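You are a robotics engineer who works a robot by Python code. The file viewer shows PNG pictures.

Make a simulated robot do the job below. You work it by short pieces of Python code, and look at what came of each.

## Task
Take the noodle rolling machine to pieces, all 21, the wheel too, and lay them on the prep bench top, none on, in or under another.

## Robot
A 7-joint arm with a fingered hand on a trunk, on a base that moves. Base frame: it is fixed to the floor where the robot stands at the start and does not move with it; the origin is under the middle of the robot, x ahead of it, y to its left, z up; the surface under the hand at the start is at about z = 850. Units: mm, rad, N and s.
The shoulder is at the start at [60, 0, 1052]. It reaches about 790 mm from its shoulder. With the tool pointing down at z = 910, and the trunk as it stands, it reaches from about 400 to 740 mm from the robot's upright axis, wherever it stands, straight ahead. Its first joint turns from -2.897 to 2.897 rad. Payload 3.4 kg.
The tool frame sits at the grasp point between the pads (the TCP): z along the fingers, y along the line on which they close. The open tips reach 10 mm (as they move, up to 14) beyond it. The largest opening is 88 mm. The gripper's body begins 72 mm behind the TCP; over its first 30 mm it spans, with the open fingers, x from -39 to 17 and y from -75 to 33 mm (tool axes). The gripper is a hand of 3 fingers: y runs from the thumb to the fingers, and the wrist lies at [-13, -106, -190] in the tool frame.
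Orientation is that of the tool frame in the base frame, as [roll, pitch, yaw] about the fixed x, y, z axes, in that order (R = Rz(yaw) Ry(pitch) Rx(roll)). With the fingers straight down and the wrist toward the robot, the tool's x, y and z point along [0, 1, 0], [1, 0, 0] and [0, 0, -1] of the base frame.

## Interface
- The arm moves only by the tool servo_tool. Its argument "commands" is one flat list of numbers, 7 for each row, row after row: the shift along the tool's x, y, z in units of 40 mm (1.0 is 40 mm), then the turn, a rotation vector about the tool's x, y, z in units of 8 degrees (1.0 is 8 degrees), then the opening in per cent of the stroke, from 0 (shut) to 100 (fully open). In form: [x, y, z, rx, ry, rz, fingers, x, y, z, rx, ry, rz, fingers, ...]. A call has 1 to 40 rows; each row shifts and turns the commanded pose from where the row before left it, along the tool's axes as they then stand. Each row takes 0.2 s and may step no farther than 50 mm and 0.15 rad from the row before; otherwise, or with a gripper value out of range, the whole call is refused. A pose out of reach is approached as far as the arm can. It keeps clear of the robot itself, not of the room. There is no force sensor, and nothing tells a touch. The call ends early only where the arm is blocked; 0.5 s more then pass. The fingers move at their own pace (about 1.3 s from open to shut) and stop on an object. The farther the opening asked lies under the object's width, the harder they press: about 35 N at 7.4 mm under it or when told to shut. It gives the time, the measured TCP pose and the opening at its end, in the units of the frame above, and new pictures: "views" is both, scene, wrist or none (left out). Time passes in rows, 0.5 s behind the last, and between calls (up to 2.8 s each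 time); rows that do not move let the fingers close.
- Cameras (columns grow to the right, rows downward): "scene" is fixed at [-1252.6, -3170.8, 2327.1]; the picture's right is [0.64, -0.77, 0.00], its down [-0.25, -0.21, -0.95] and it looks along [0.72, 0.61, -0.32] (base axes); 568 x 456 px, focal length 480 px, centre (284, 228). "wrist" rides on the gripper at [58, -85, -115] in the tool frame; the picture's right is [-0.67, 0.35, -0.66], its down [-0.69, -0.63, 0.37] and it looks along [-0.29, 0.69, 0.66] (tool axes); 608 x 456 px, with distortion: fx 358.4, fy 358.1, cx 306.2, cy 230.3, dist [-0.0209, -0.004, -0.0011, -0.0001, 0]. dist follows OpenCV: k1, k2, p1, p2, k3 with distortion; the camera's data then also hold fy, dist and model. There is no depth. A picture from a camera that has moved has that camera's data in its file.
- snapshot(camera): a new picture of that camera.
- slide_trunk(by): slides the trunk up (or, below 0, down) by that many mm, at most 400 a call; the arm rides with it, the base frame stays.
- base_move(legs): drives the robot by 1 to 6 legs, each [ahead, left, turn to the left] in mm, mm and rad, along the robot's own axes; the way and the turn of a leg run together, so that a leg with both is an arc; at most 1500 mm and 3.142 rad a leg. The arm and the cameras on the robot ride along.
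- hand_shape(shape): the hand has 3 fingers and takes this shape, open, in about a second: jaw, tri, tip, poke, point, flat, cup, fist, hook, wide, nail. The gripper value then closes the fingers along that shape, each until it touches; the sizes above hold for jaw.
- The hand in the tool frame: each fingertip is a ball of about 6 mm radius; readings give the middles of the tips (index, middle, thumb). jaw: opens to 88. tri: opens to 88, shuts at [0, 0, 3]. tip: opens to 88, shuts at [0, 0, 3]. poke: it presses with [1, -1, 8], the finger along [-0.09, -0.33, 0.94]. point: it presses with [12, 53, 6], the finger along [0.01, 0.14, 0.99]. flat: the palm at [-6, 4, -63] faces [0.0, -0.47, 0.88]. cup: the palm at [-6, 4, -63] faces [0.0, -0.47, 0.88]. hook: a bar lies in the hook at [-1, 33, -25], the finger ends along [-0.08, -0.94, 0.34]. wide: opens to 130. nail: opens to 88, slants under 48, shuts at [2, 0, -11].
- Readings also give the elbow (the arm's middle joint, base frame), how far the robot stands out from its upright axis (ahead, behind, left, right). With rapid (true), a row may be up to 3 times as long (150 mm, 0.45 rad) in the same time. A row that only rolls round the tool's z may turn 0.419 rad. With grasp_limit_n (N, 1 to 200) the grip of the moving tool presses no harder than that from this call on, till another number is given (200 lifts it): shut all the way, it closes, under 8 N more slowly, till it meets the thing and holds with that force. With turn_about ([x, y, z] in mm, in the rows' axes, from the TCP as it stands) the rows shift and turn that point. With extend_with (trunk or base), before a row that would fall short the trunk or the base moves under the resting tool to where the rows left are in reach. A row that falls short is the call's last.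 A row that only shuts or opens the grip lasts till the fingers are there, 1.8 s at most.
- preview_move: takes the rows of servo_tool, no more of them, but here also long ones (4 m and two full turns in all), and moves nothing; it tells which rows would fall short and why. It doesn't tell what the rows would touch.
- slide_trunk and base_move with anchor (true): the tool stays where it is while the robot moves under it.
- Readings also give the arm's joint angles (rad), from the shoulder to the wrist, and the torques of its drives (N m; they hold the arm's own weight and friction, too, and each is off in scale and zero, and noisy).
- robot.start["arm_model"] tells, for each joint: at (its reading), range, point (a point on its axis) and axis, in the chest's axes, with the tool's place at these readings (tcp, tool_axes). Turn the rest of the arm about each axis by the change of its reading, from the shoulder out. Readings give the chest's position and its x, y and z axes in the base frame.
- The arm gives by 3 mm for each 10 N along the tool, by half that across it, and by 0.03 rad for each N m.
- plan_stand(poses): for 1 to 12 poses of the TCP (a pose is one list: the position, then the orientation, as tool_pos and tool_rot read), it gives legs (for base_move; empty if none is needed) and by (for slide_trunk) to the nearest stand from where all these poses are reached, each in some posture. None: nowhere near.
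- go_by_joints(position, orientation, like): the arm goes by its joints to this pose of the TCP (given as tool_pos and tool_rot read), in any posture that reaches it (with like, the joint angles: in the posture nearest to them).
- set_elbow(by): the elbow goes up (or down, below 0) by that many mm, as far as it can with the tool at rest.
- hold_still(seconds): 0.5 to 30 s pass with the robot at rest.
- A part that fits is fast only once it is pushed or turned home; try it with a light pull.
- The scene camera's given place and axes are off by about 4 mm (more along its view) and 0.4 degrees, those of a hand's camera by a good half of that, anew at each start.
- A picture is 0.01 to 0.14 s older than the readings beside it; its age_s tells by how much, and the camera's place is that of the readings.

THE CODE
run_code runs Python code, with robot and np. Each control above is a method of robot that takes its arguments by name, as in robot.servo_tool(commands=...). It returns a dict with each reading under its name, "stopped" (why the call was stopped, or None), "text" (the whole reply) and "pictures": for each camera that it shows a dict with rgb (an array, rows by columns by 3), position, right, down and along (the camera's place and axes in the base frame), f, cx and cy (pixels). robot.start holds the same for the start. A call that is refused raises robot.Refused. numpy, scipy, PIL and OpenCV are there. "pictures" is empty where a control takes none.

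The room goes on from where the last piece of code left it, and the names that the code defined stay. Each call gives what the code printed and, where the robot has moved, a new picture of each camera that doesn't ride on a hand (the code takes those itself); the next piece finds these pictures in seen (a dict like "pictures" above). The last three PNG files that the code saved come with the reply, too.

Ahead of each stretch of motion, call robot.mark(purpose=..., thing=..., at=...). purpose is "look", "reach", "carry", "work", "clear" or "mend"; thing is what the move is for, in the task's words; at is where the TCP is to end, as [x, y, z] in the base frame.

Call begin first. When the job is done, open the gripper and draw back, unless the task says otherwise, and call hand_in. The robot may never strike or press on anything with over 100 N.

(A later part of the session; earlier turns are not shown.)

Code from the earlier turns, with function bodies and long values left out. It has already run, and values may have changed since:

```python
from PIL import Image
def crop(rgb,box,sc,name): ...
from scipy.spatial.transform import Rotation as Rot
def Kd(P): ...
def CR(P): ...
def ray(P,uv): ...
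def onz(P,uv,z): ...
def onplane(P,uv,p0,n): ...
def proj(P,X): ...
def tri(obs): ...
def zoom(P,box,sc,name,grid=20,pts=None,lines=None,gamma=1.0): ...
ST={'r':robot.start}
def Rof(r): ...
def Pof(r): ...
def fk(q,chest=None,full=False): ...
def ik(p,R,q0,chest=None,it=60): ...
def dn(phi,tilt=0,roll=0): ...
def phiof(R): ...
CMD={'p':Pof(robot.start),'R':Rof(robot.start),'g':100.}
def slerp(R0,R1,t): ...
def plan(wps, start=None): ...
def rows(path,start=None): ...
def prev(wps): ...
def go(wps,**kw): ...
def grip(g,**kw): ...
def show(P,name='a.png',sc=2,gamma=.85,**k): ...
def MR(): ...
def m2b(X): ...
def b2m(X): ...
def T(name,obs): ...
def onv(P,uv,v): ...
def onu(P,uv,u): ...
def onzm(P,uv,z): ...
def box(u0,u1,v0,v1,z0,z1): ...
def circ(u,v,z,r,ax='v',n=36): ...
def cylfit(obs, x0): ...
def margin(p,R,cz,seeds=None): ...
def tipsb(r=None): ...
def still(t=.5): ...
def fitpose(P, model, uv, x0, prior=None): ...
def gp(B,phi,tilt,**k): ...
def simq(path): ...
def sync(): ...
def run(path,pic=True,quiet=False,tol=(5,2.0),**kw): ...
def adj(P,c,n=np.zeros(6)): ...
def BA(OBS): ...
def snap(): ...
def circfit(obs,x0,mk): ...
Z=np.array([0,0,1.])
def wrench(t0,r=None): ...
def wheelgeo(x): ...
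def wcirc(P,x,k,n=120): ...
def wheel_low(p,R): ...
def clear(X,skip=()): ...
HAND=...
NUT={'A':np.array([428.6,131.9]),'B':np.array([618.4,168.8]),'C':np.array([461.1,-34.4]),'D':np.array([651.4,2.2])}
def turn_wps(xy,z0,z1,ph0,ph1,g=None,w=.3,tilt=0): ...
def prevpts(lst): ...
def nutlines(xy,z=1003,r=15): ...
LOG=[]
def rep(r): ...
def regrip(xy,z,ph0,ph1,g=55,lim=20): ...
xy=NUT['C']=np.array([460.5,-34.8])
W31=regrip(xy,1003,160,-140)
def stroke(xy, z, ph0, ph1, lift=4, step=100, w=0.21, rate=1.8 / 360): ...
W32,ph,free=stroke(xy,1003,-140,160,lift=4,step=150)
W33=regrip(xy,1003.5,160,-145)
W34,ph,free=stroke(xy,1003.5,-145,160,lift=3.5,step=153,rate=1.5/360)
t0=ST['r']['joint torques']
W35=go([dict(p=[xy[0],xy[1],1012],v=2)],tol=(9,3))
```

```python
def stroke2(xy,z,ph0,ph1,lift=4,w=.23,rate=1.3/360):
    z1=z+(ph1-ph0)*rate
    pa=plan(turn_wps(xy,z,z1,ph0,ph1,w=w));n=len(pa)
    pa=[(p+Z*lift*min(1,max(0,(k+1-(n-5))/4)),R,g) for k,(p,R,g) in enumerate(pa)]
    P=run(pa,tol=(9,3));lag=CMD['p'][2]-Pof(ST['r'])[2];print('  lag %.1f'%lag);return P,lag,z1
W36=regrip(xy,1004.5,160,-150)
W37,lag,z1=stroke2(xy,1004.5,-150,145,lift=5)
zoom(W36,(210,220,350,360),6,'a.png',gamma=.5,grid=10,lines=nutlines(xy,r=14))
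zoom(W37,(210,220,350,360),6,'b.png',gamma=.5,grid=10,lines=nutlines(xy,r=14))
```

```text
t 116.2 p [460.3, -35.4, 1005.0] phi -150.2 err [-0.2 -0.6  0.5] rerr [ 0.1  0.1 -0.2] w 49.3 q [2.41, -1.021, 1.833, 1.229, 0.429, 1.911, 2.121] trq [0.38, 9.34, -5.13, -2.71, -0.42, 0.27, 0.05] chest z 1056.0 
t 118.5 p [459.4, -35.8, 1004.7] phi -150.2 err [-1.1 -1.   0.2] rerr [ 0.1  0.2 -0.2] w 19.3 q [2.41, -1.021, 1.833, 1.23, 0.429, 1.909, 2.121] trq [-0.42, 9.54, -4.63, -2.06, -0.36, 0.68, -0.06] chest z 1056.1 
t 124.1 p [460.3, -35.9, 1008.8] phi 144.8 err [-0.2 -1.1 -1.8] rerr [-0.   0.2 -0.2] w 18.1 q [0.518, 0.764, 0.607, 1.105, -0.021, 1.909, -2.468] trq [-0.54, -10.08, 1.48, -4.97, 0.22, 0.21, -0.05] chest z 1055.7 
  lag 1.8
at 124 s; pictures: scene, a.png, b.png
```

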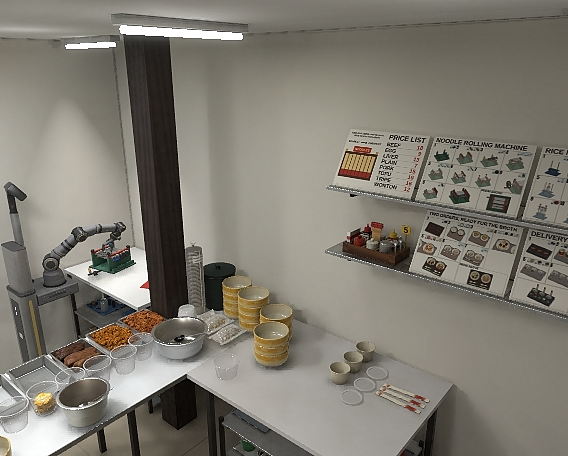

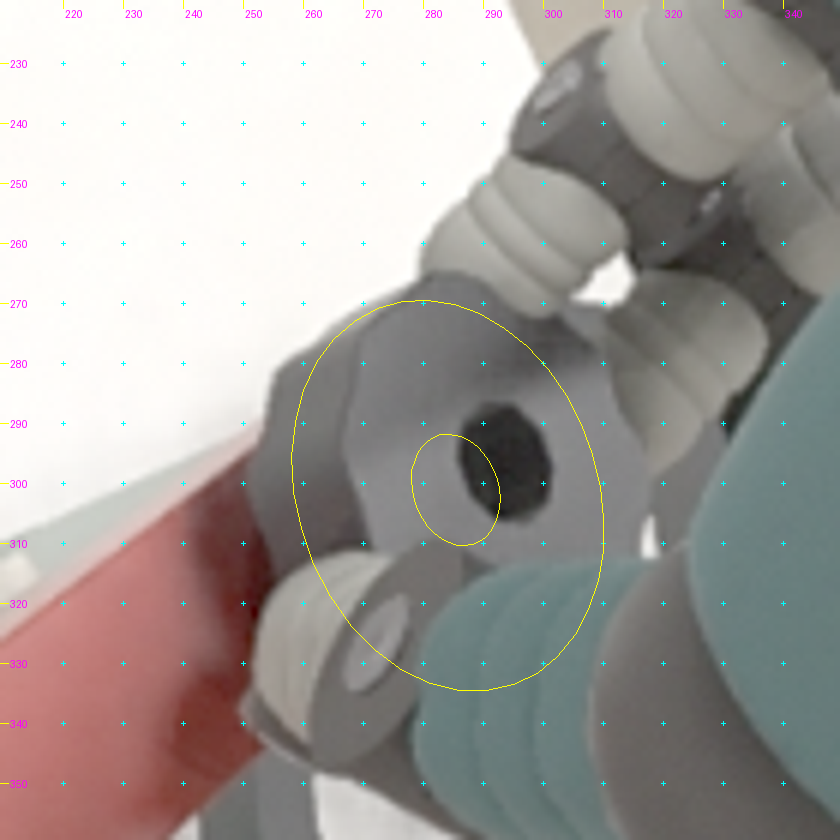

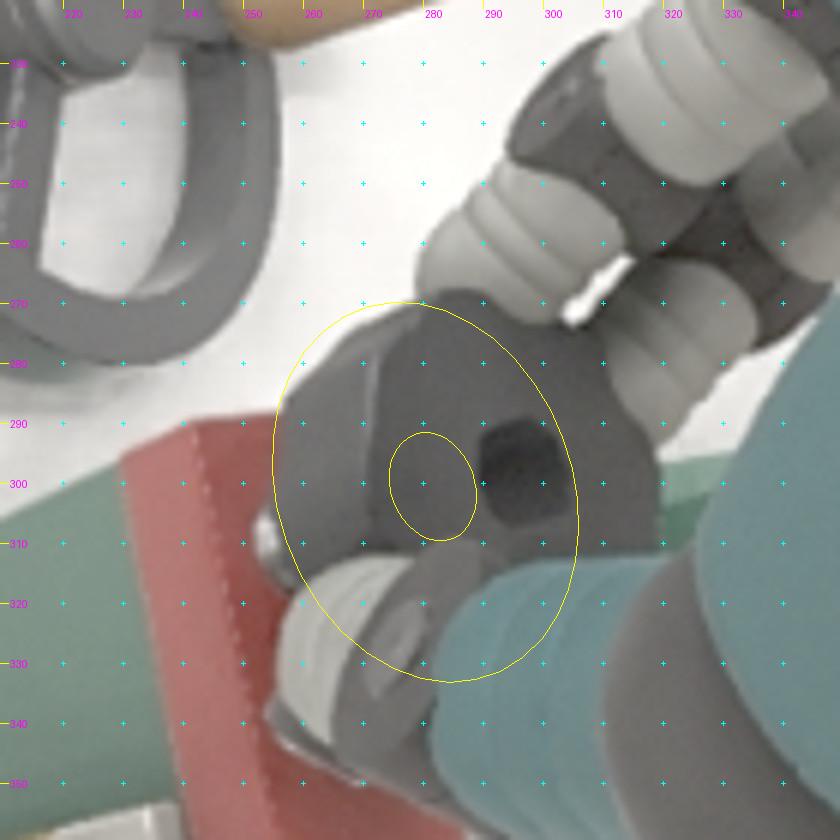

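```python
t0=ST['r']['joint torques']
robot.mark(purpose='carry',thing='front right nut',at=[335,150,861])
W38=go([dict(p=[xy[0],xy[1],1016],v=3),dict(p=[xy[0],xy[1],1028],R=dn(135),v=6)],tol=(9,3))
print(wrench(t0),ST['r']['fingertips'])
zoom(W38,(160,200,380,400),5,'b.png',gamma=.5,grid=10)
```

```text
t 125.4 p [460.1, -35.3, 1027.7] phi 135.1 err [-0.4 -0.5 -0.3] rerr [-0.   0.2  0.1] w 18.9 q [0.552, 0.717, 0.599, 1.115, 0.07, 1.881, -2.332] trq [0.27, -10.36, 1.25, -3.96, 0.39, 0.26, 0.02] chest z 1055.8 
[-0.9  0.1 -0.3] [[4.8, 14.2, 3.0], [-8.9, 15.4, 2.9], [-1.4, -17.3, 1.9]]
at 125 s; pictures: scene, b.png
```

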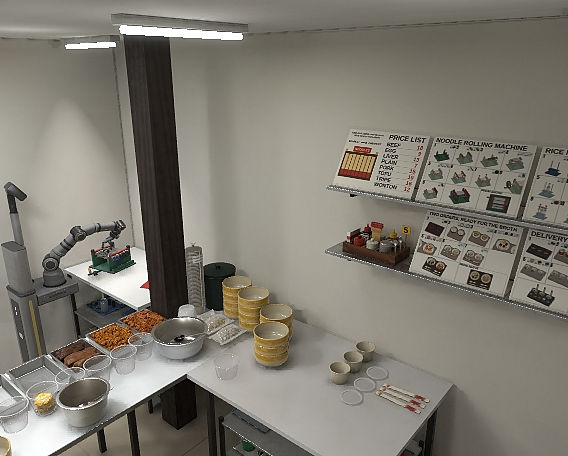

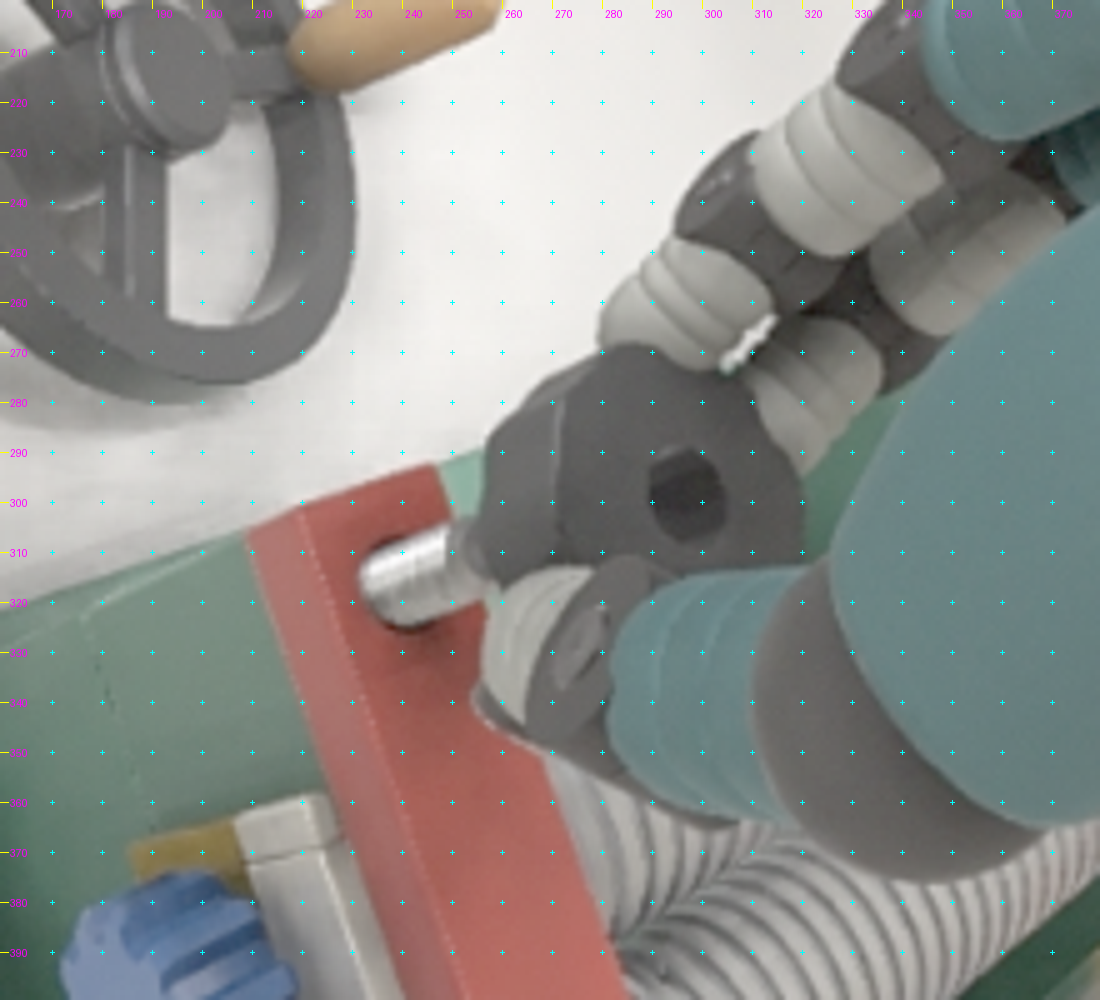

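```python
for r in LOG:
    R=Rof(r);p=Pof(r);cam=p+R@[58,-85,-115];wr=p+R@[-13,-106,-190]
    print('%.0f'%phiof(R),r['stands out'],cam,wr,r['elbow'])
tgt=np.array([655,-250.])
robot.mark(purpose='carry',thing='front right nut',at=[655,-250,862])
wps=[dict(p=[480,-120,1040],R=dn(90),b=50,w=.14),dict(p=[tgt[0]-25,tgt[1]+5,960],R=dn(10),b=40,w=.14),dict(p=[tgt[0],tgt[1],875],R=dn(-10),w=.14,v=25)]
pv=prev(wps+[dict(p=[tgt[0],tgt[1],860])]);print(pv)
if 'every row' in pv:
    W39=go(wps)
    show(W39)
```

```text
-130 [592.0, 245.0, 243.0, 237.0] [ 560.7   -7.8 1116.1] [ 520.1   54.1 1191.1] [233.6, 169.5, 1160.2]
-130 [591.0, 245.0, 244.0, 237.0] [ 560.    -8.  1116.2] [ 519.3   53.9 1191.1] [232.9, 172.4, 1160.9]
-10 [506.0, 245.0, 239.0, 237.0] [ 388.8   37.5 1117.3] [ 356.   -28.6 1192.5] [76.9, 35.9, 1317.3]
80 [508.0, 245.0, 239.0, 237.0] [ 390.3 -107.9 1119.5] [ 456.7 -141.1 1194.3] [158.8, -91.6, 1279.2]
160 [618.0, 245.0, 239.0, 237.0] [ 521.8 -118.7 1117.4] [ 566.2  -59.6 1192.5] [256.1, -89.0, 1210.8]
-140 [596.0, 245.0, 239.0, 237.0] [ 563.8  -25.8 1117.1] [ 534.6   42.1 1192.2] [242.7, 152.8, 1164.7]
-140 [596.0, 245.0, 238.0, 237.0] [ 563.3  -25.5 1117.9] [ 533.9   42.2 1193.2] [243.2, 151.6, 1167.1]
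10 [509.0, 245.0, 239.0, 237.0] [ 367.4    9.4 1120.2] [ 359.   -64.2 1195.1] [82.2, 7.7, 1318.8]
160 [617.0, 245.0, 237.0, 237.0] [ 520.1 -121.  1121. ] [ 565.2  -61.8 1195.7] [256.8, -82.4, 1210.7]
-145 [599.0, 245.0, 239.0, 237.0] [ 563.9  -33.8 1119.1] [ 540.5   36.4 1194.2] [247.7, 141.9, 1171.7]
-145 [599.0, 245.0, 239.0, 237.0] [ 564.3  -33.5 1119.2] [ 540.9   36.9 1194.1] [250.0, 144.8, 1173.9]
8 [509.0, 245.0, 239.0, 237.0] [ 368.5   13.1 1120.7] [ 357.6  -59.7 1196. ] [79.6, 8.9, 1316.9]
160 [616.0, 245.0, 238.0, 237.0] [ 520.8 -119.6 1120.5] [ 565.4  -60.4 1195.3] [255.0, -79.4, 1215.2]
160 [617.0, 245.0, 237.0, 237.0] [ 521.3 -119.  1120.8] [ 565.9  -59.5 1195.5] [255.0, -79.4, 1215.2]
-150 [605.0, 245.0, 239.0, 237.0] [ 563.1  -43.8 1119.8] [ 546.2   28.1 1195. ] [251.6, 127.1, 1184.9]
-150 [605.0, 245.0, 238.0, 237.0] [ 562.4  -44.1 1119.3] [ 545.7   27.9 1194.5] [251.6, 127.1, 1184.9]
145 [605.0, 245.0, 238.0, 237.0] [ 496.7 -132.3 1123.7] [ 555.   -86.3 1198.5] [245.2, -82.5, 1225.9]
135 [595.0, 245.0, 238.0, 237.0] [ 479.8 -136.4 1142.7] [ 545.1 -100.9 1217.4] [232.2, -84.7, 1233.6]
every row is in reach
fingertips at the last pose, as now bent (base frame): [[669.0, -249.0, 856.0], [667.0, -263.0, 856.0], [637.0, -249.0, 857.0]]
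t 130.5 p [654.0, -251.5, 873.5] phi -10.1 err [-1.  -1.5 -1.5] rerr [-0.  -0.  -0.1] w 18.0 q [0.45, 1.075, -0.033, 0.89, 0.367, 0.576, -0.527] trq [-0.14, -13.4, -0.52, -5.19, 0.2, -0.46, -0.04] chest z 1056.9
at 131 s; pictures: scene, a.png
```

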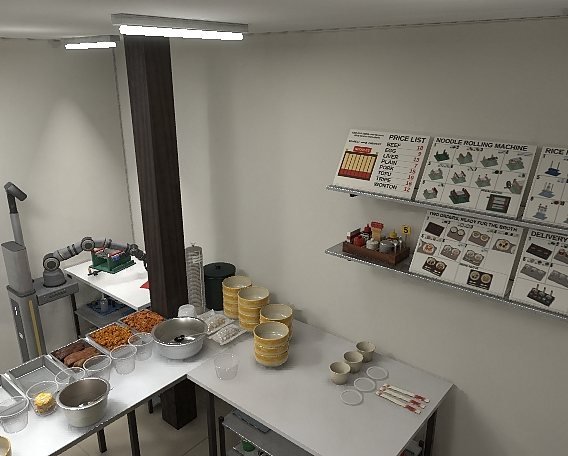

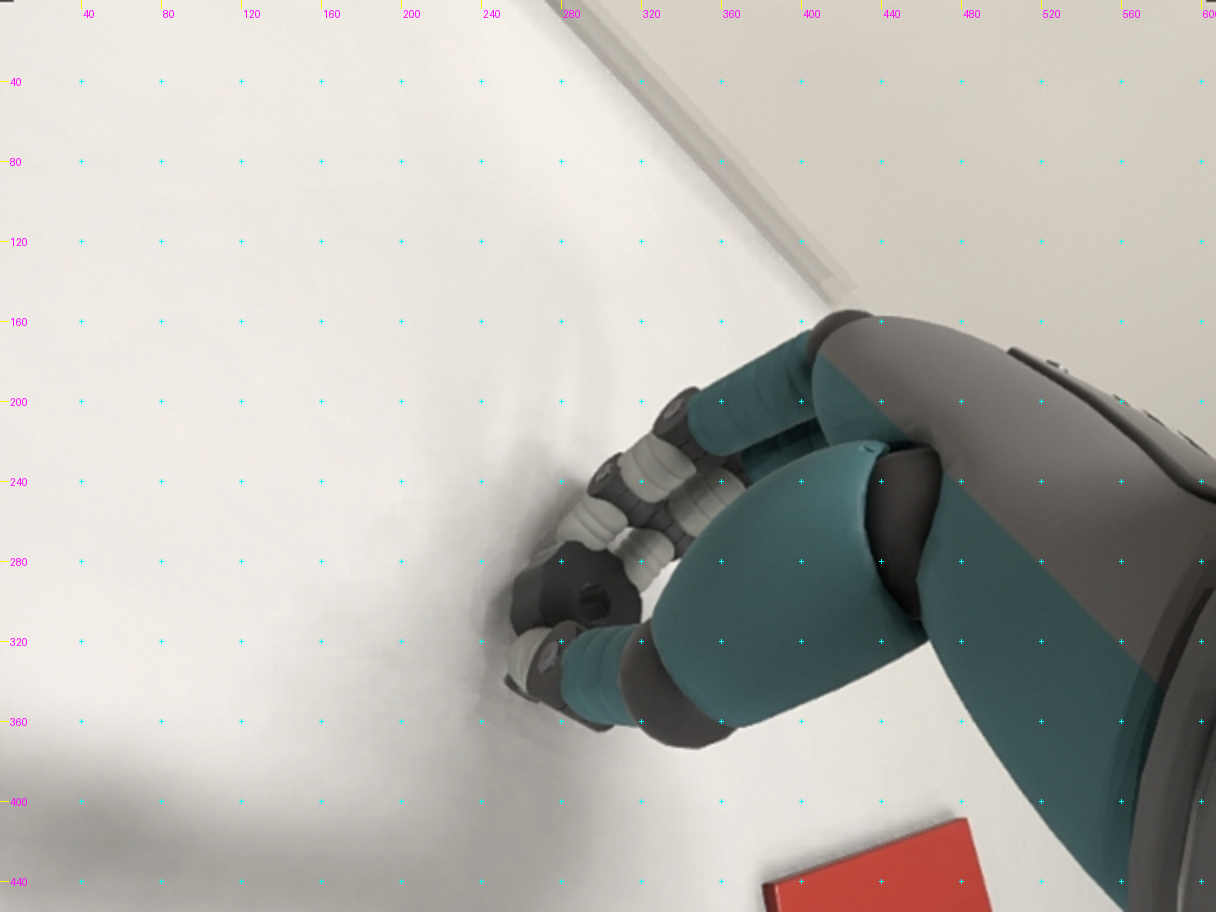

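```python
t0=ST['r']['joint torques']
go([dict(p=[tgt[0],tgt[1],861.5],v=5)],pic=False);print(wrench(t0))
W40=grip(46)
zoom(W40,(200,220,360,380),5,'b.png',gamma=.6,grid=10)
```

```text
t 131.7 p [654.4, -251.1, 864.0] phi -10.1 err [-0.6 -1.1  2.5] rerr [-0.2 -0.4 -0.1] w 18.7 q [0.456, 1.093, -0.024, 0.892, 0.37, 0.555, -0.539] trq [0.8, -9.09, -0.97, -2.15, -0.21, 0.18, -0.12] chest z 1057.1 
[-1.3 -0.6 -6.5]
t 133.1 p [652.2, -252.8, 860.2] phi -10.1 err [-2.8 -2.8 -1.3] rerr [-0.  -0.1 -0.1] w 40.7 q [0.456, 1.098, -0.024, 0.892, 0.37, 0.553, -0.539] trq [-0.06, -13.31, -0.56, -5.24, 0.18, -0.39, 0.01] chest z 1056.1
at 133 s; pictures: scene, b.png
```

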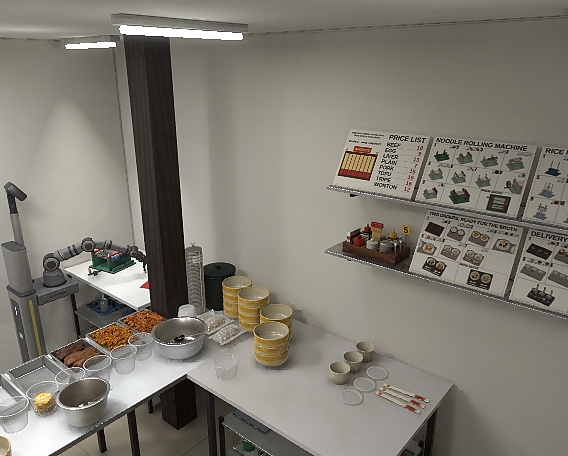

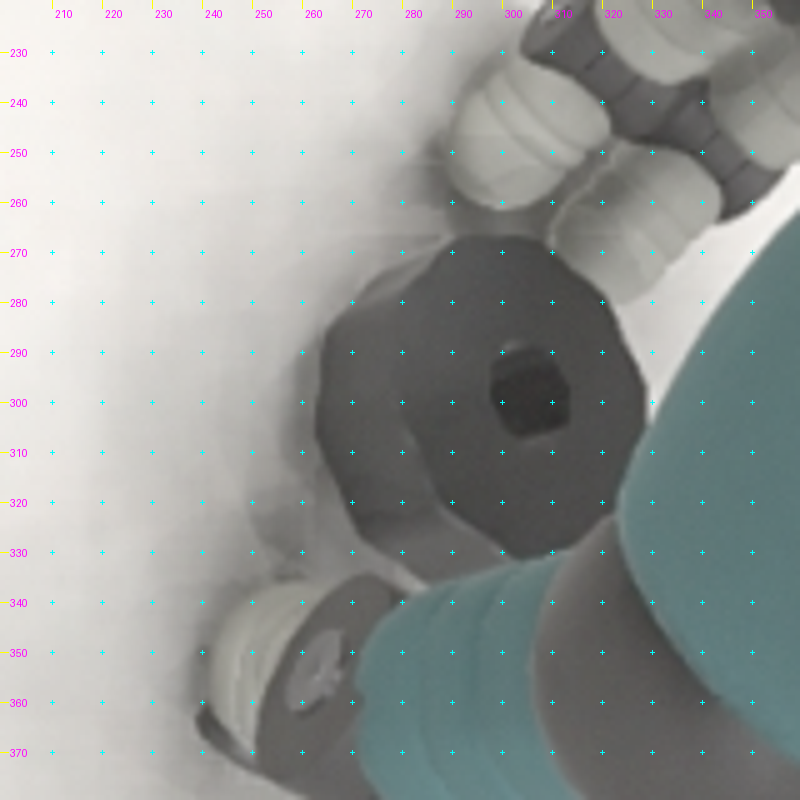

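```python
xy=NUT['D']
robot.mark(purpose='reach',thing='rear right nut',at=[xy[0],xy[1],1000])
wps=[dict(p=[650,-245,900],v=20,b=20,g=50),dict(p=[630,-160,1035],R=dn(-25),b=60),dict(p=[xy[0]-6,xy[1]-5,1035],R=dn(-52),b=18,g=52),dict(p=[xy[0],xy[1],1014],R=dn(-55),v=14)]
pv=prev(wps);print(pv[:150]);pa=plan(wps);print(min(clear(HAND@R.T+p) for p,R,g in pa[:-3]))
if 'every row' in pv:
    W41=run(pa)
    zoom(W41,(190,200,380,390),4.5,'a.png',gamma=.6,lines=nutlines(xy,r=14),pts=tipsb())
```

```text
every row is in reach
fingertips at the last pose, as now bent (base frame): [[671.0, -17.0, 1010.0], [659.0, -25.0, 1010.0], [636.0, 24.0, 1011.0]]
(42, 'D')
t 136.1 p [651.6, 3.1, 1013.4] phi -55.4 err [ 0.2  0.9 -0.6] rerr [-0.1  0.1 -0.4] w 44.4 q [-0.45, 0.901, -0.658, 0.874, -0.058, 1.136, 1.073] trq [-0.08, -11.76, -2.75, -4.51, -0.27, -0.36, -0.03] chest z 1056.8
at 136 s; pictures: scene, a.png
```

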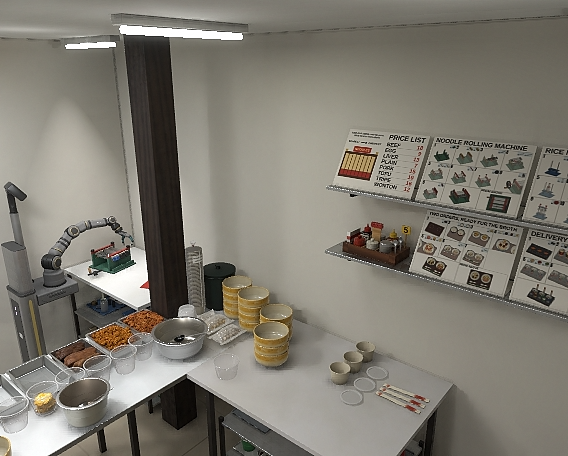

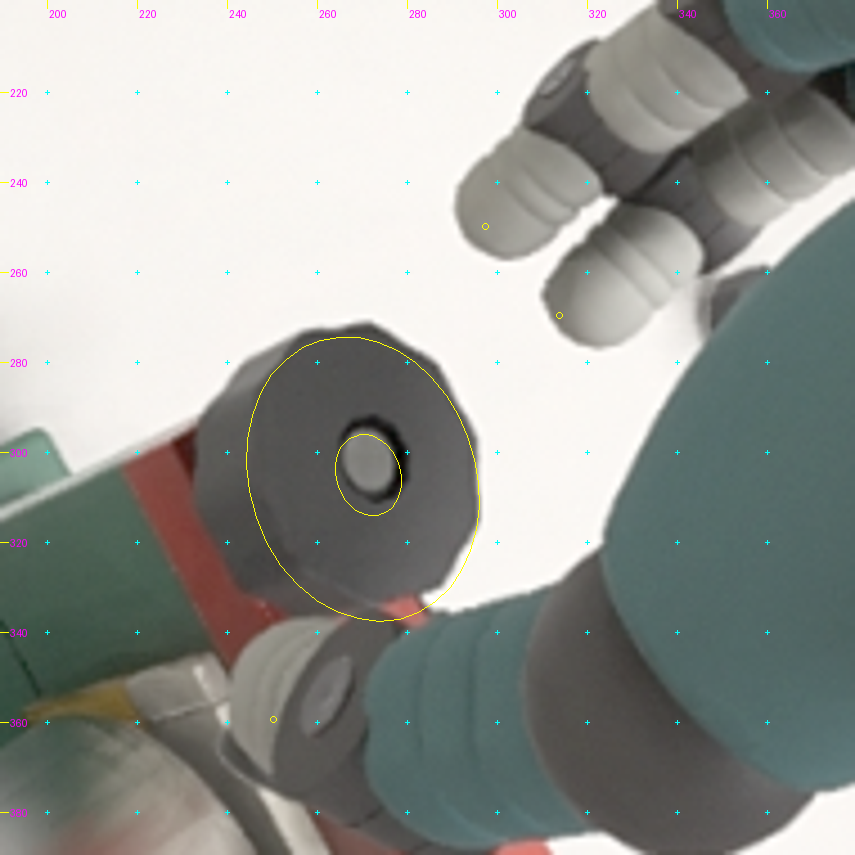

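```python
xy=NUT['D']=np.array([651.9,1.8])
go([dict(p=[xy[0],xy[1],999.5],v=8)],pic=False)
grip(0,pic=False)
robot.mark(purpose='work',thing='rear right nut: unscrew',at=[xy[0],xy[1],1005])
W42=go(turn_wps(xy,999.5,999.8,-55,3,w=.2))
TH=np.array([0,-49.3,1.1])
def orbit(xy,R,a0,turns,z0,z1,r=17.,r0=None,n=16):
    o=[];N=int(round(turns*n))
    for k in range(1,N+1):
        a=a0+2*np.pi*k/n;rr=r if r0 is None else r+(r0-r)*max(0,1-k/3)
        o.append((np.array([xy[0]+rr*np.cos(a),xy[1]+rr*np.sin(a),z0+(z1-z0)*k/N])-R@TH,R,100))
    return o
Ro=dn(3,-5);a0=np.radians(183)
pst=np.array([xy[0]+24*np.cos(a0),xy[1]+24*np.sin(a0),997.5])-Ro@TH
p0=CMD['p'].copy();R0=CMD['R']
pa=[(p0,R0,55)]+[(p0+(pst-p0)*s,slerp(R0,Ro,s),g) for s,g in ((.25,75),(.5,90),(.75,100),(1,100))]+orbit(xy,Ro,a0,1,997.5,998.5,r0=24)
print(robot.preview_move(commands=rows(pa))['text'][:200])
zoom(W42,(190,200,380,390),4.5,'a.png',gamma=.6,lines=nutlines(xy,r=14))
```

```text
t 137.0 p [651.9, 1.1, 998.9] phi -55.2 err [ 0.  -0.7 -0.6] rerr [ 0.1  0.1 -0.2] w 44.4 q [-0.457, 0.909, -0.656, 0.911, -0.059, 1.094, 1.086] trq [-0.44, -11.46, -3.05, -4.4, -0.33, -0.36, 0.05] chest z 1056.8 
t 139.8 p [651.4, 1.0, 999.0] phi -55.3 err [-0.5 -0.8 -0.5] rerr [ 0.1  0.1 -0.3] w 18.0 q [-0.457, 0.909, -0.656, 0.913, -0.059, 1.094, 1.087] trq [-0.37, -11.66, -2.97, -5.28, -0.24, -0.59, 0.04] chest z 1056.8 
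t 141.6 p [652.5, -0.1, 999.2] phi 2.8 err [ 0.6 -1.9 -0.6] rerr [-0.1  0.1 -0.2] w 17.0 q [-0.017, 0.63, -0.084, 1.239, 0.168, 0.635, -0.183] trq [1.1, -11.66, -1.16, -6.01, 0.02, -0.52, -0.08] chest z 1056.7 
every row is in reach
fingertips at the last pose, as now bent (base frame): [[699.0, 9.0, 1001.0], [696.0, -6.0, 1000.0], [667.0, 2.0, 999.0]]
at 142 s; pictures: scene, a.png
```

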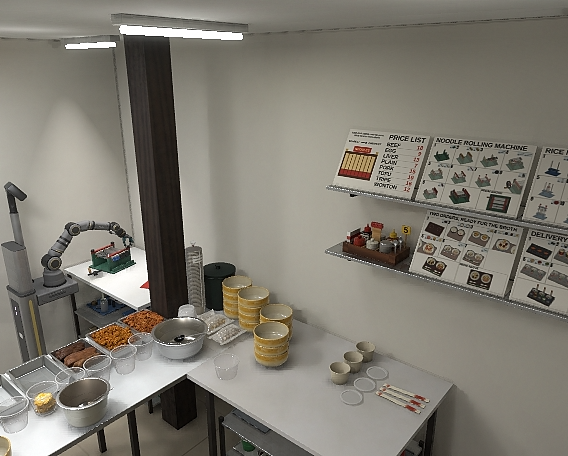

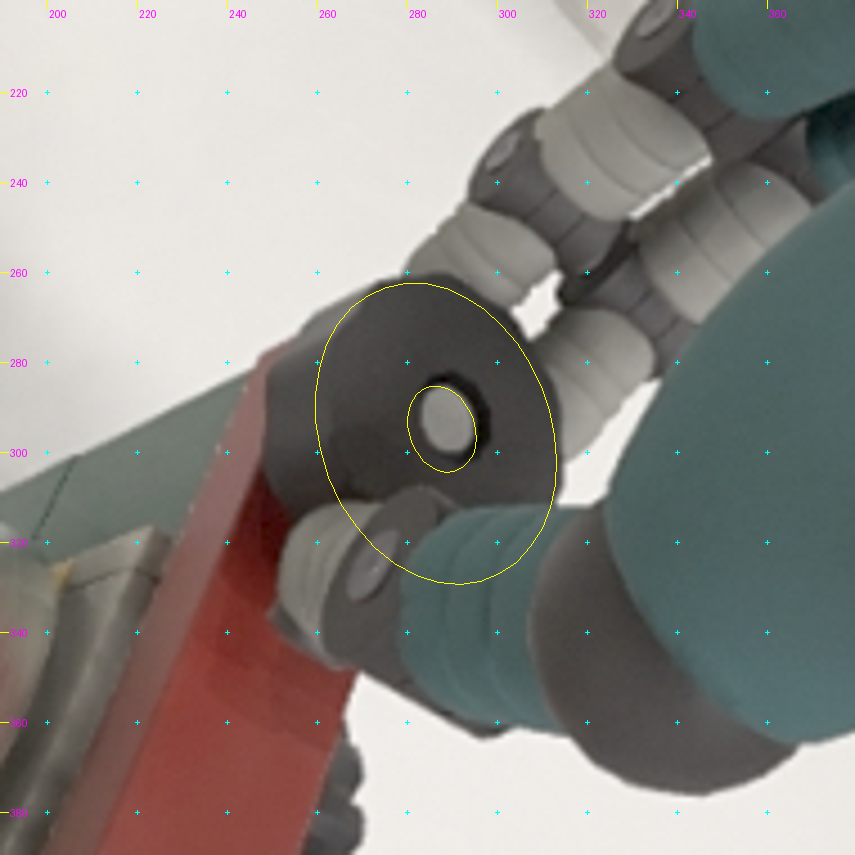

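```python
W43=run(pa[:13]);print(ST['r']['fingertips'],tipsb()[2],np.linalg.norm(tipsb()[2,:2]-xy))
W44=run(pa[13:]);print(ST['r']['fingertips'],tipsb()[2],np.linalg.norm(tipsb()[2,:2]-xy))
zoom(W43,(140,280,330,456),4.5,'a.png',gamma=.6,lines=nutlines(xy,r=14))
zoom(W44,(140,280,330,456),4.5,'b.png',gamma=.6,lines=nutlines(xy,r=14))
```

```text
t 146.1 p [719.6, 2.5, 1001.6] phi 3.0 err [ 1.8 -2.8 -1.8] rerr [0.1 0.2 0. ] w 83.5 q [-0.002, 0.908, -0.079, 0.796, 0.175, 0.714, -0.162] trq [-2.06, -11.31, -0.08, -5.17, 0.48, 0.02, 0.21] chest z 1056.4 
[[5.1, 48.7, 1.8], [-9.5, 50.1, 2.9], [-0.7, -48.2, 1.8]] [671.8  -0.7 995.7] 20.089145685500625
t 148.4 p [682.8, 1.6, 1003.5] phi 2.6 err [-1.1 -1.9 -0.4] rerr [ 0.1  0.2 -0.4] w 86.1 q [-0.003, 0.703, -0.066, 1.138, 0.178, 0.579, -0.188] trq [0.31, -11.27, -0.93, -6.07, 0.13, -0.78, -0.03] chest z 1056.9 
[[5.1, 48.7, 1.8], [-9.5, 50.1, 2.9], [-1.6, -51.0, 0.5]] [632.1  -2.3 998.7] 20.180519327336334
at 148 s; pictures: scene, a.png, b.png
```

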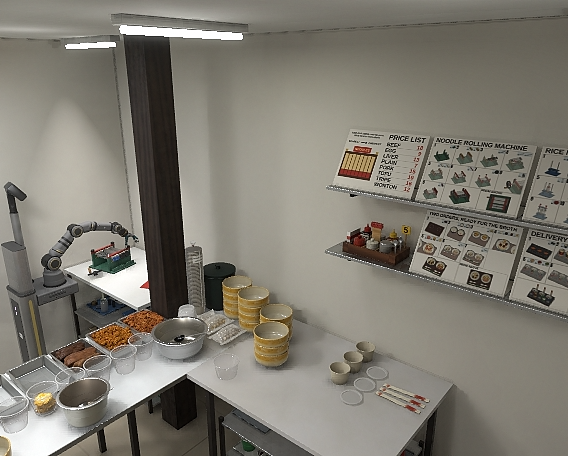

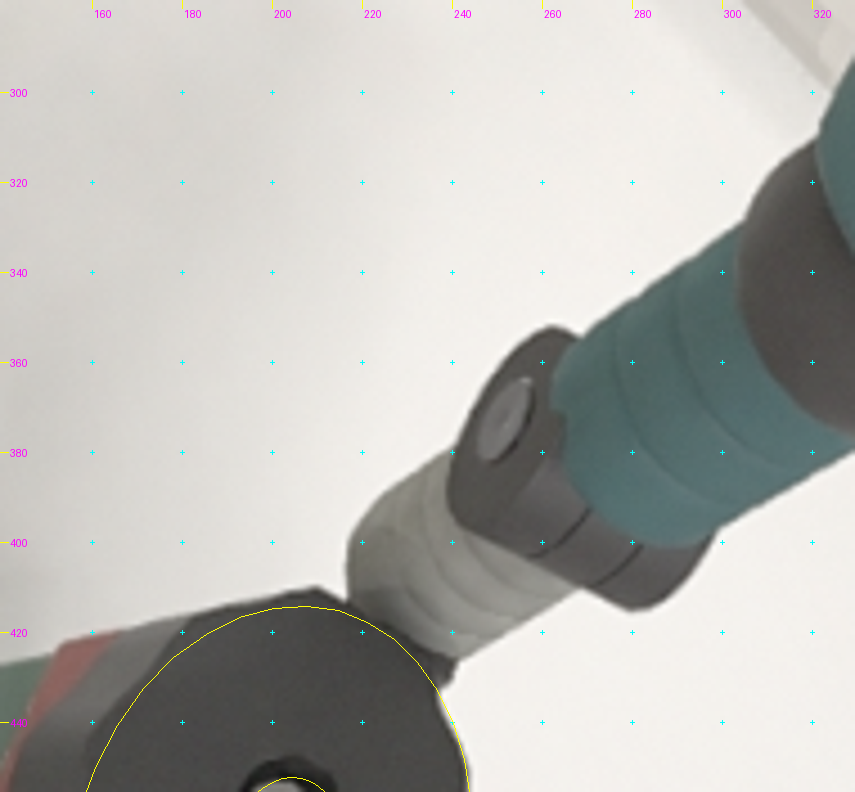

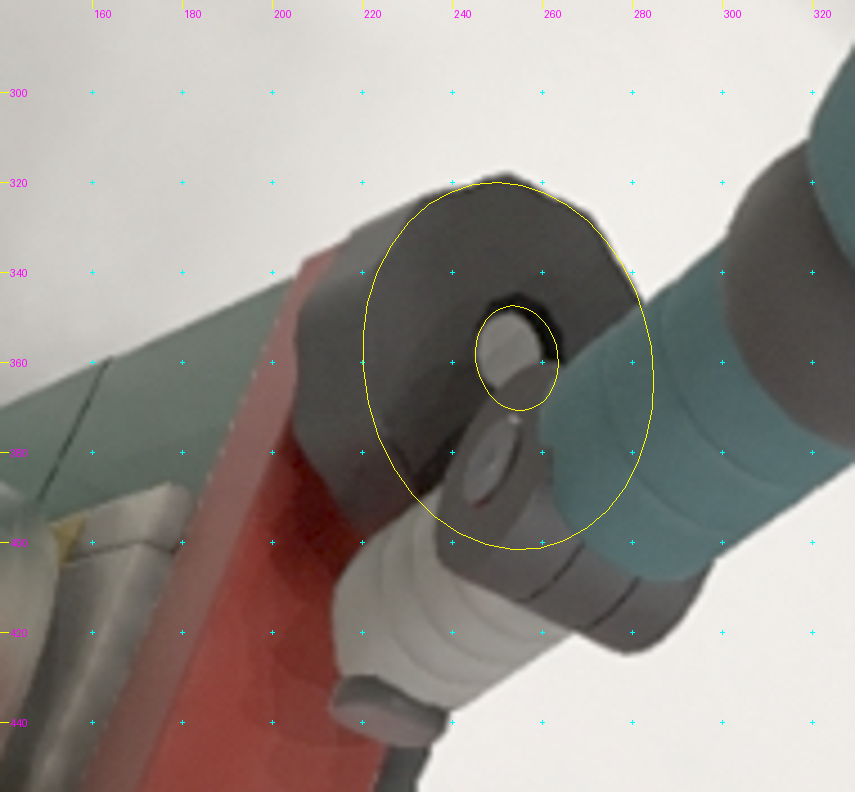

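```python
W45=run(orbit(xy,Ro,a0,1,998.5,999.8));print(ST['r']['fingertips'],tipsb()[2],np.linalg.norm(tipsb()[2,:2]-xy))
def pair(Ps,box,sc,name,gamma=.55):
    ims=[Image.fromarray((255*(P['rgb']/255.)**gamma).astype(np.uint8)).crop(box).resize(((box[2]-box[0])*sc,(box[3]-box[1])*sc),Image.BICUBIC) for P in Ps]
    o=Image.new('RGB',(sum(i.width for i in ims),ims[0].height));x=0
    for i in ims:o.paste(i,(x,0));x+=i.width
    o.save(name)
pair([W44,W45],(195,305,295,415),6,'a.png')
```

```text
t 152.2 p [682.9, 1.8, 1003.6] phi 2.6 err [-1.  -1.7 -1.6] rerr [ 0.2  0.1 -0.4] w 80.3 q [-0.003, 0.703, -0.065, 1.136, 0.175, 0.579, -0.183] trq [0.61, -10.99, -0.82, -6.15, 0.09, -0.69, -0.04] chest z 1056.9 
[[5.1, 48.7, 1.8], [-9.5, 50.1, 2.9], [-1.7, -51.3, 0.5]] [632.   -2.2 998.7] 20.342779593971102
at 152 s; pictures: scene, a.png
```

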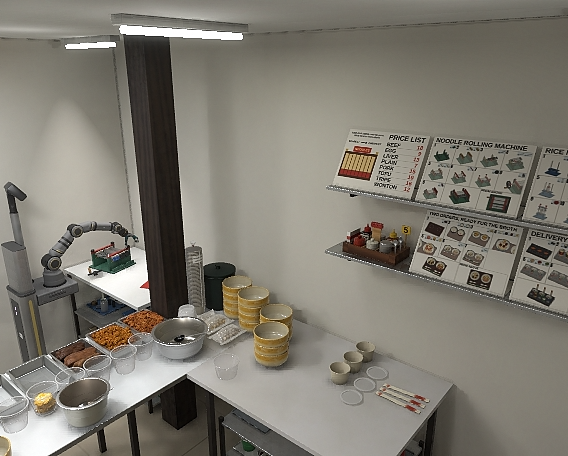

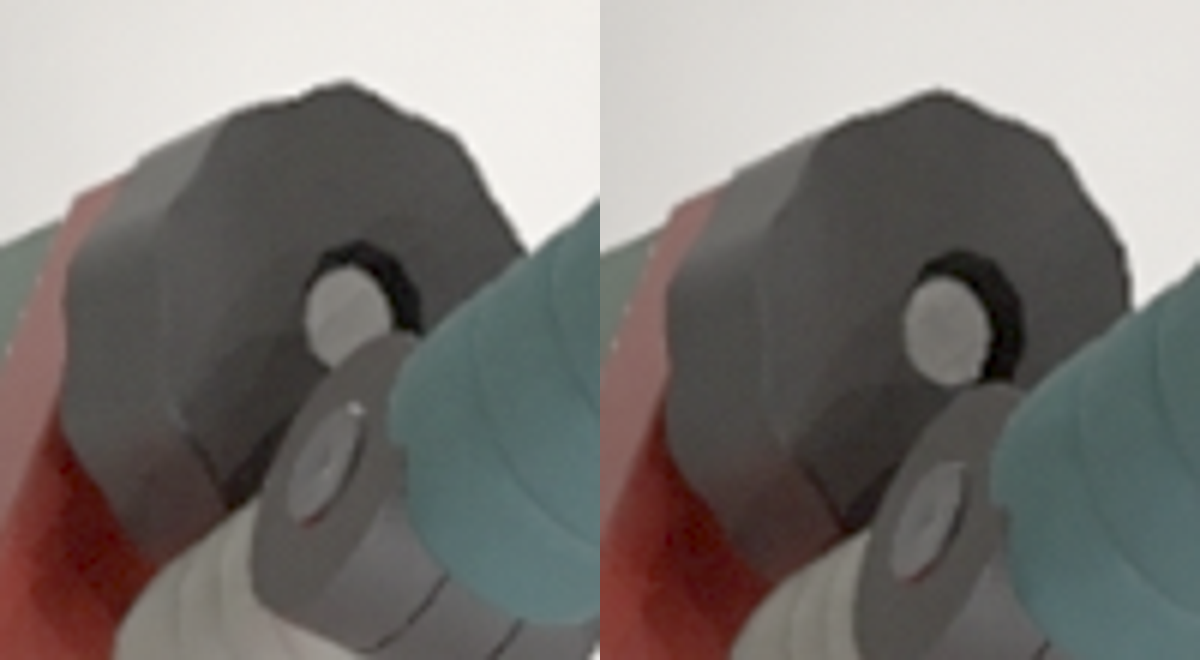

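```python
xo=xy+[0,1.5]
W46=run(orbit(xo,Ro,a0,1,1000,1001,r=15,r0=17),tol=(8,3));print(ST['r']['fingertips'],tipsb()[2],np.linalg.norm(tipsb()[2,:2]-xy))
W47=run(orbit(xo,Ro,a0,1,1001,1002,r=15),tol=(8,3));print(ST['r']['fingertips'],tipsb()[2],np.linalg.norm(tipsb()[2,:2]-xy))
pair([W46,W47],(195,305,295,415),6,'a.png')
```

```text
t 156.3 p [684.9, 4.5, 1005.3] phi 2.6 err [-1.  -0.6 -1.1] rerr [ 0.2  0.2 -0.4] w 80.2 q [-0.009, 0.714, -0.065, 1.114, 0.168, 0.592, -0.173] trq [0.67, -11.75, -1.18, -6.18, -0.01, -1.05, -0.07] chest z 1056.9 
[[5.1, 48.7, 1.8], [-9.5, 50.1, 2.9], [-3.0, -52.0, 0.4]] [ 633.3   -0.8 1000.6] 18.781243478828646
t 160.3 p [685.2, 4.3, 1007.5] phi 2.7 err [-0.7 -0.8  0.1] rerr [ 0.2  0.2 -0.2] w 81.0 q [-0.005, 0.712, -0.063, 1.112, 0.166, 0.597, -0.173] trq [0.95, -11.94, -0.98, -6.18, 0.06, -1.15, -0.07] chest z 1056.9 
[[5.1, 48.7, 1.8], [-9.5, 50.1, 2.9], [0.8, -53.3, -0.5]] [ 632.1    2.6 1003.6] 19.84750849451693
at 160 s; pictures: scene, a.png
```

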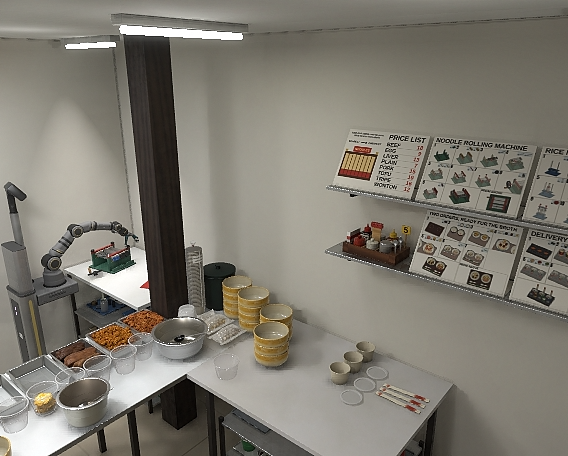

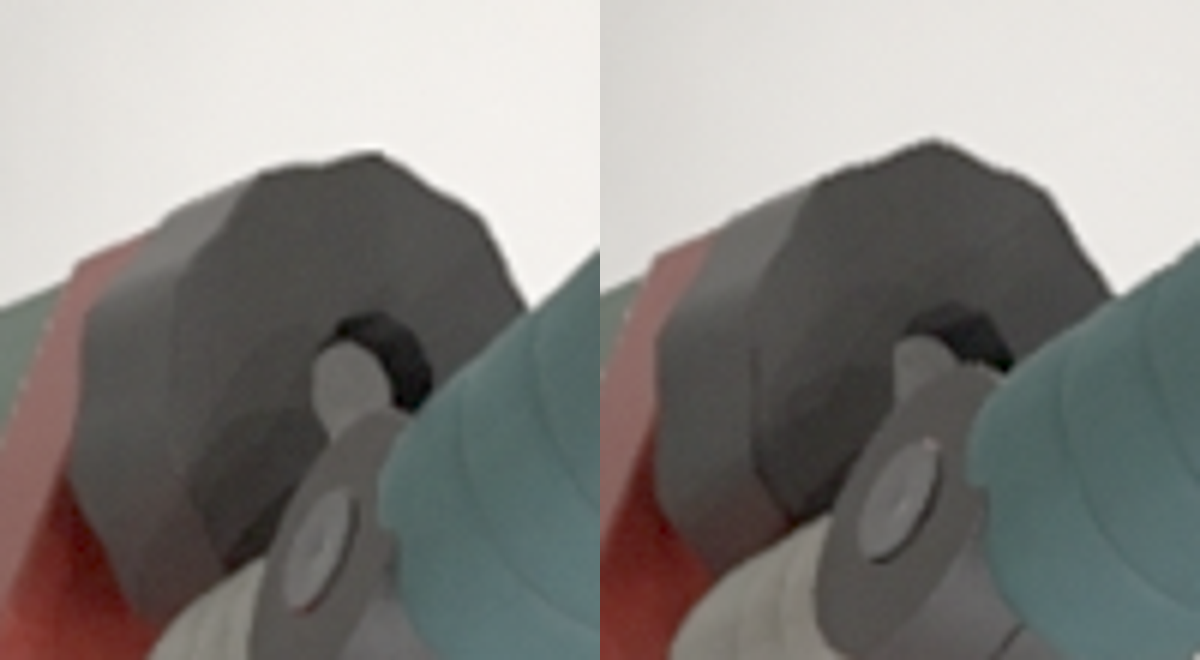

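```python
W48=run(orbit(xo,Ro,a0,2,1000.5,1001,r=14.5),tol=(8,3));print(ST['r']['fingertips'],tipsb()[2],np.linalg.norm(tipsb()[2,:2]-xy))
pair([W47,W48],(195,305,295,415),6,'a.png')
```

```text
t 167.5 p [686.0, 4.7, 1006.0] phi 2.6 err [-0.4 -0.4 -0.4] rerr [ 0.1  0.2 -0.4] w 86.0 q [-0.038, 0.717, -0.113, 1.11, 0.216, 0.595, -0.197] trq [1.46, -11.71, -1.58, -5.64, -0.05, -1.01, -0.14] chest z 1056.6 
[[5.1, 48.7, 1.8], [-9.5, 50.1, 2.9], [-2.2, -53.5, -0.6]] [ 632.8    0.  1002.1] 19.185484032479582
at 168 s; pictures: scene, a.png
```

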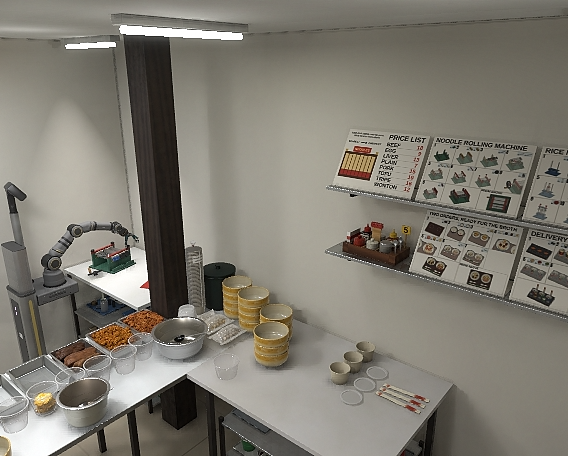

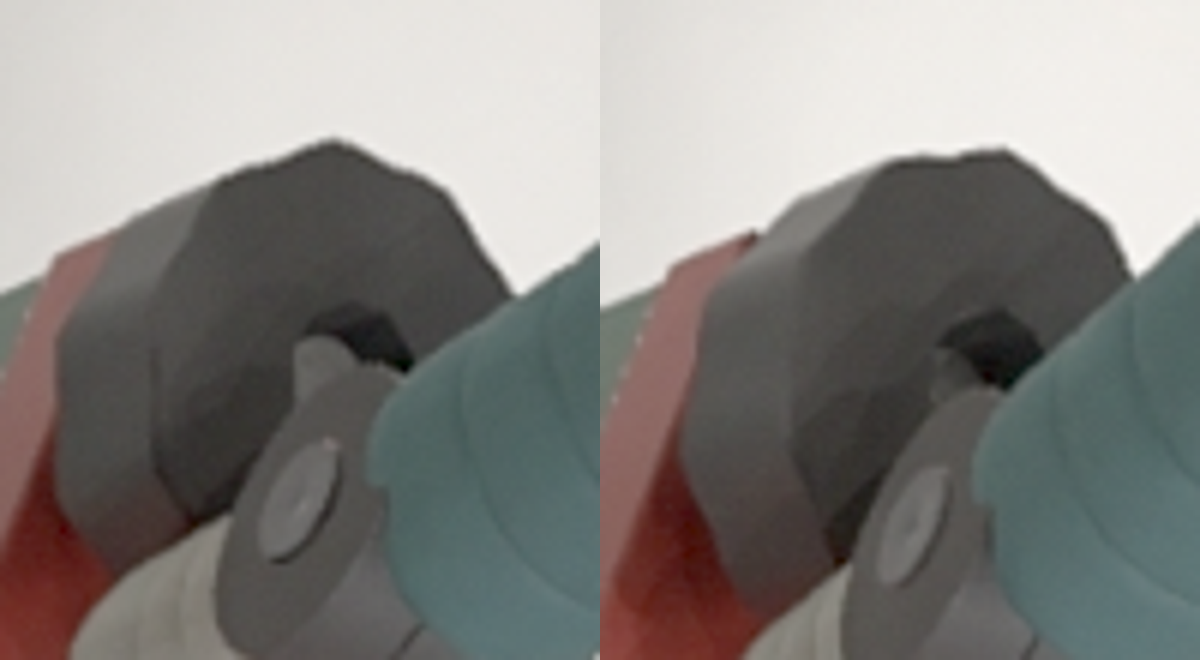

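```python
def recentre(xy,z,ph):
    p0=CMD['p'].copy();R0=CMD['R'];p1=np.array([xy[0],xy[1],z]);R1=dn(ph)
    n=max(5,int(np.ceil(Rot.from_matrix(R0.T@R1).magnitude()/.13)))
    pa=[]
    for k in range(1,n+1):
        s=k/n;sp=min(1,s*1.5);pa.append((p0+(p1-p0)*sp,slerp(R0,R1,s),100 if sp<.55 else 100-45*min(1,(sp-.4)/.6)))
    run(pa,pic=False);return grip(0)
W49=recentre(xy,1005,-25);print(ST['r']['fingertips'])
W50=go([dict(p=[xy[0],xy[1],1005.5],R=dn(5),w=.14),dict(p=[xy[0],xy[1],1011],R=dn(25),w=.1)],tol=(9,3));print(ST['r']['fingertips'])
pair([W49,W50],(225,245,325,355),6,'a.png')
```

```text
t 171.3 p [652.7, 0.5, 1004.7] phi -25.3 err [ 0.8 -1.3 -0.3] rerr [ 0.1  0.1 -0.3] w 44.0 q [-0.374, 0.696, -0.499, 1.19, 0.021, 0.738, 0.499] trq [-0.53, -10.19, -2.6, -5.61, -0.15, -0.37, 0.01] chest z 1056.6 
t 172.9 p [651.6, 2.0, 1003.2] phi -25.1 err [-0.3  0.2 -1.8] rerr [ 0.   0.  -0.1] w 19.9 q [-0.377, 0.693, -0.501, 1.197, 0.019, 0.735, 0.499] trq [0.42, -10.95, -2.94, -4.76, -0.29, -0.37, 0.0] chest z 1056.6 
[[5.1, 15.0, 4.3], [-9.9, 13.9, 3.0], [0.2, -19.2, 2.2]]
t 175.2 p [652.3, 2.8, 1004.3] phi 24.6 err [ 0.4  1.  -6.7] rerr [ 0.2  0.3 -0.4] w 17.4 q [0.175, 0.703, 0.108, 1.1, 0.347, 0.81, -0.71] trq [3.03, -16.14, -1.29, -10.37, 0.2, -1.48, -0.14] chest z 1055.5 
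[[3.0, 16.1, 3.9], [-9.0, 13.7, 3.4], [1.3, -18.2, 2.0]]
at 175 s; pictures: scene, a.png
```

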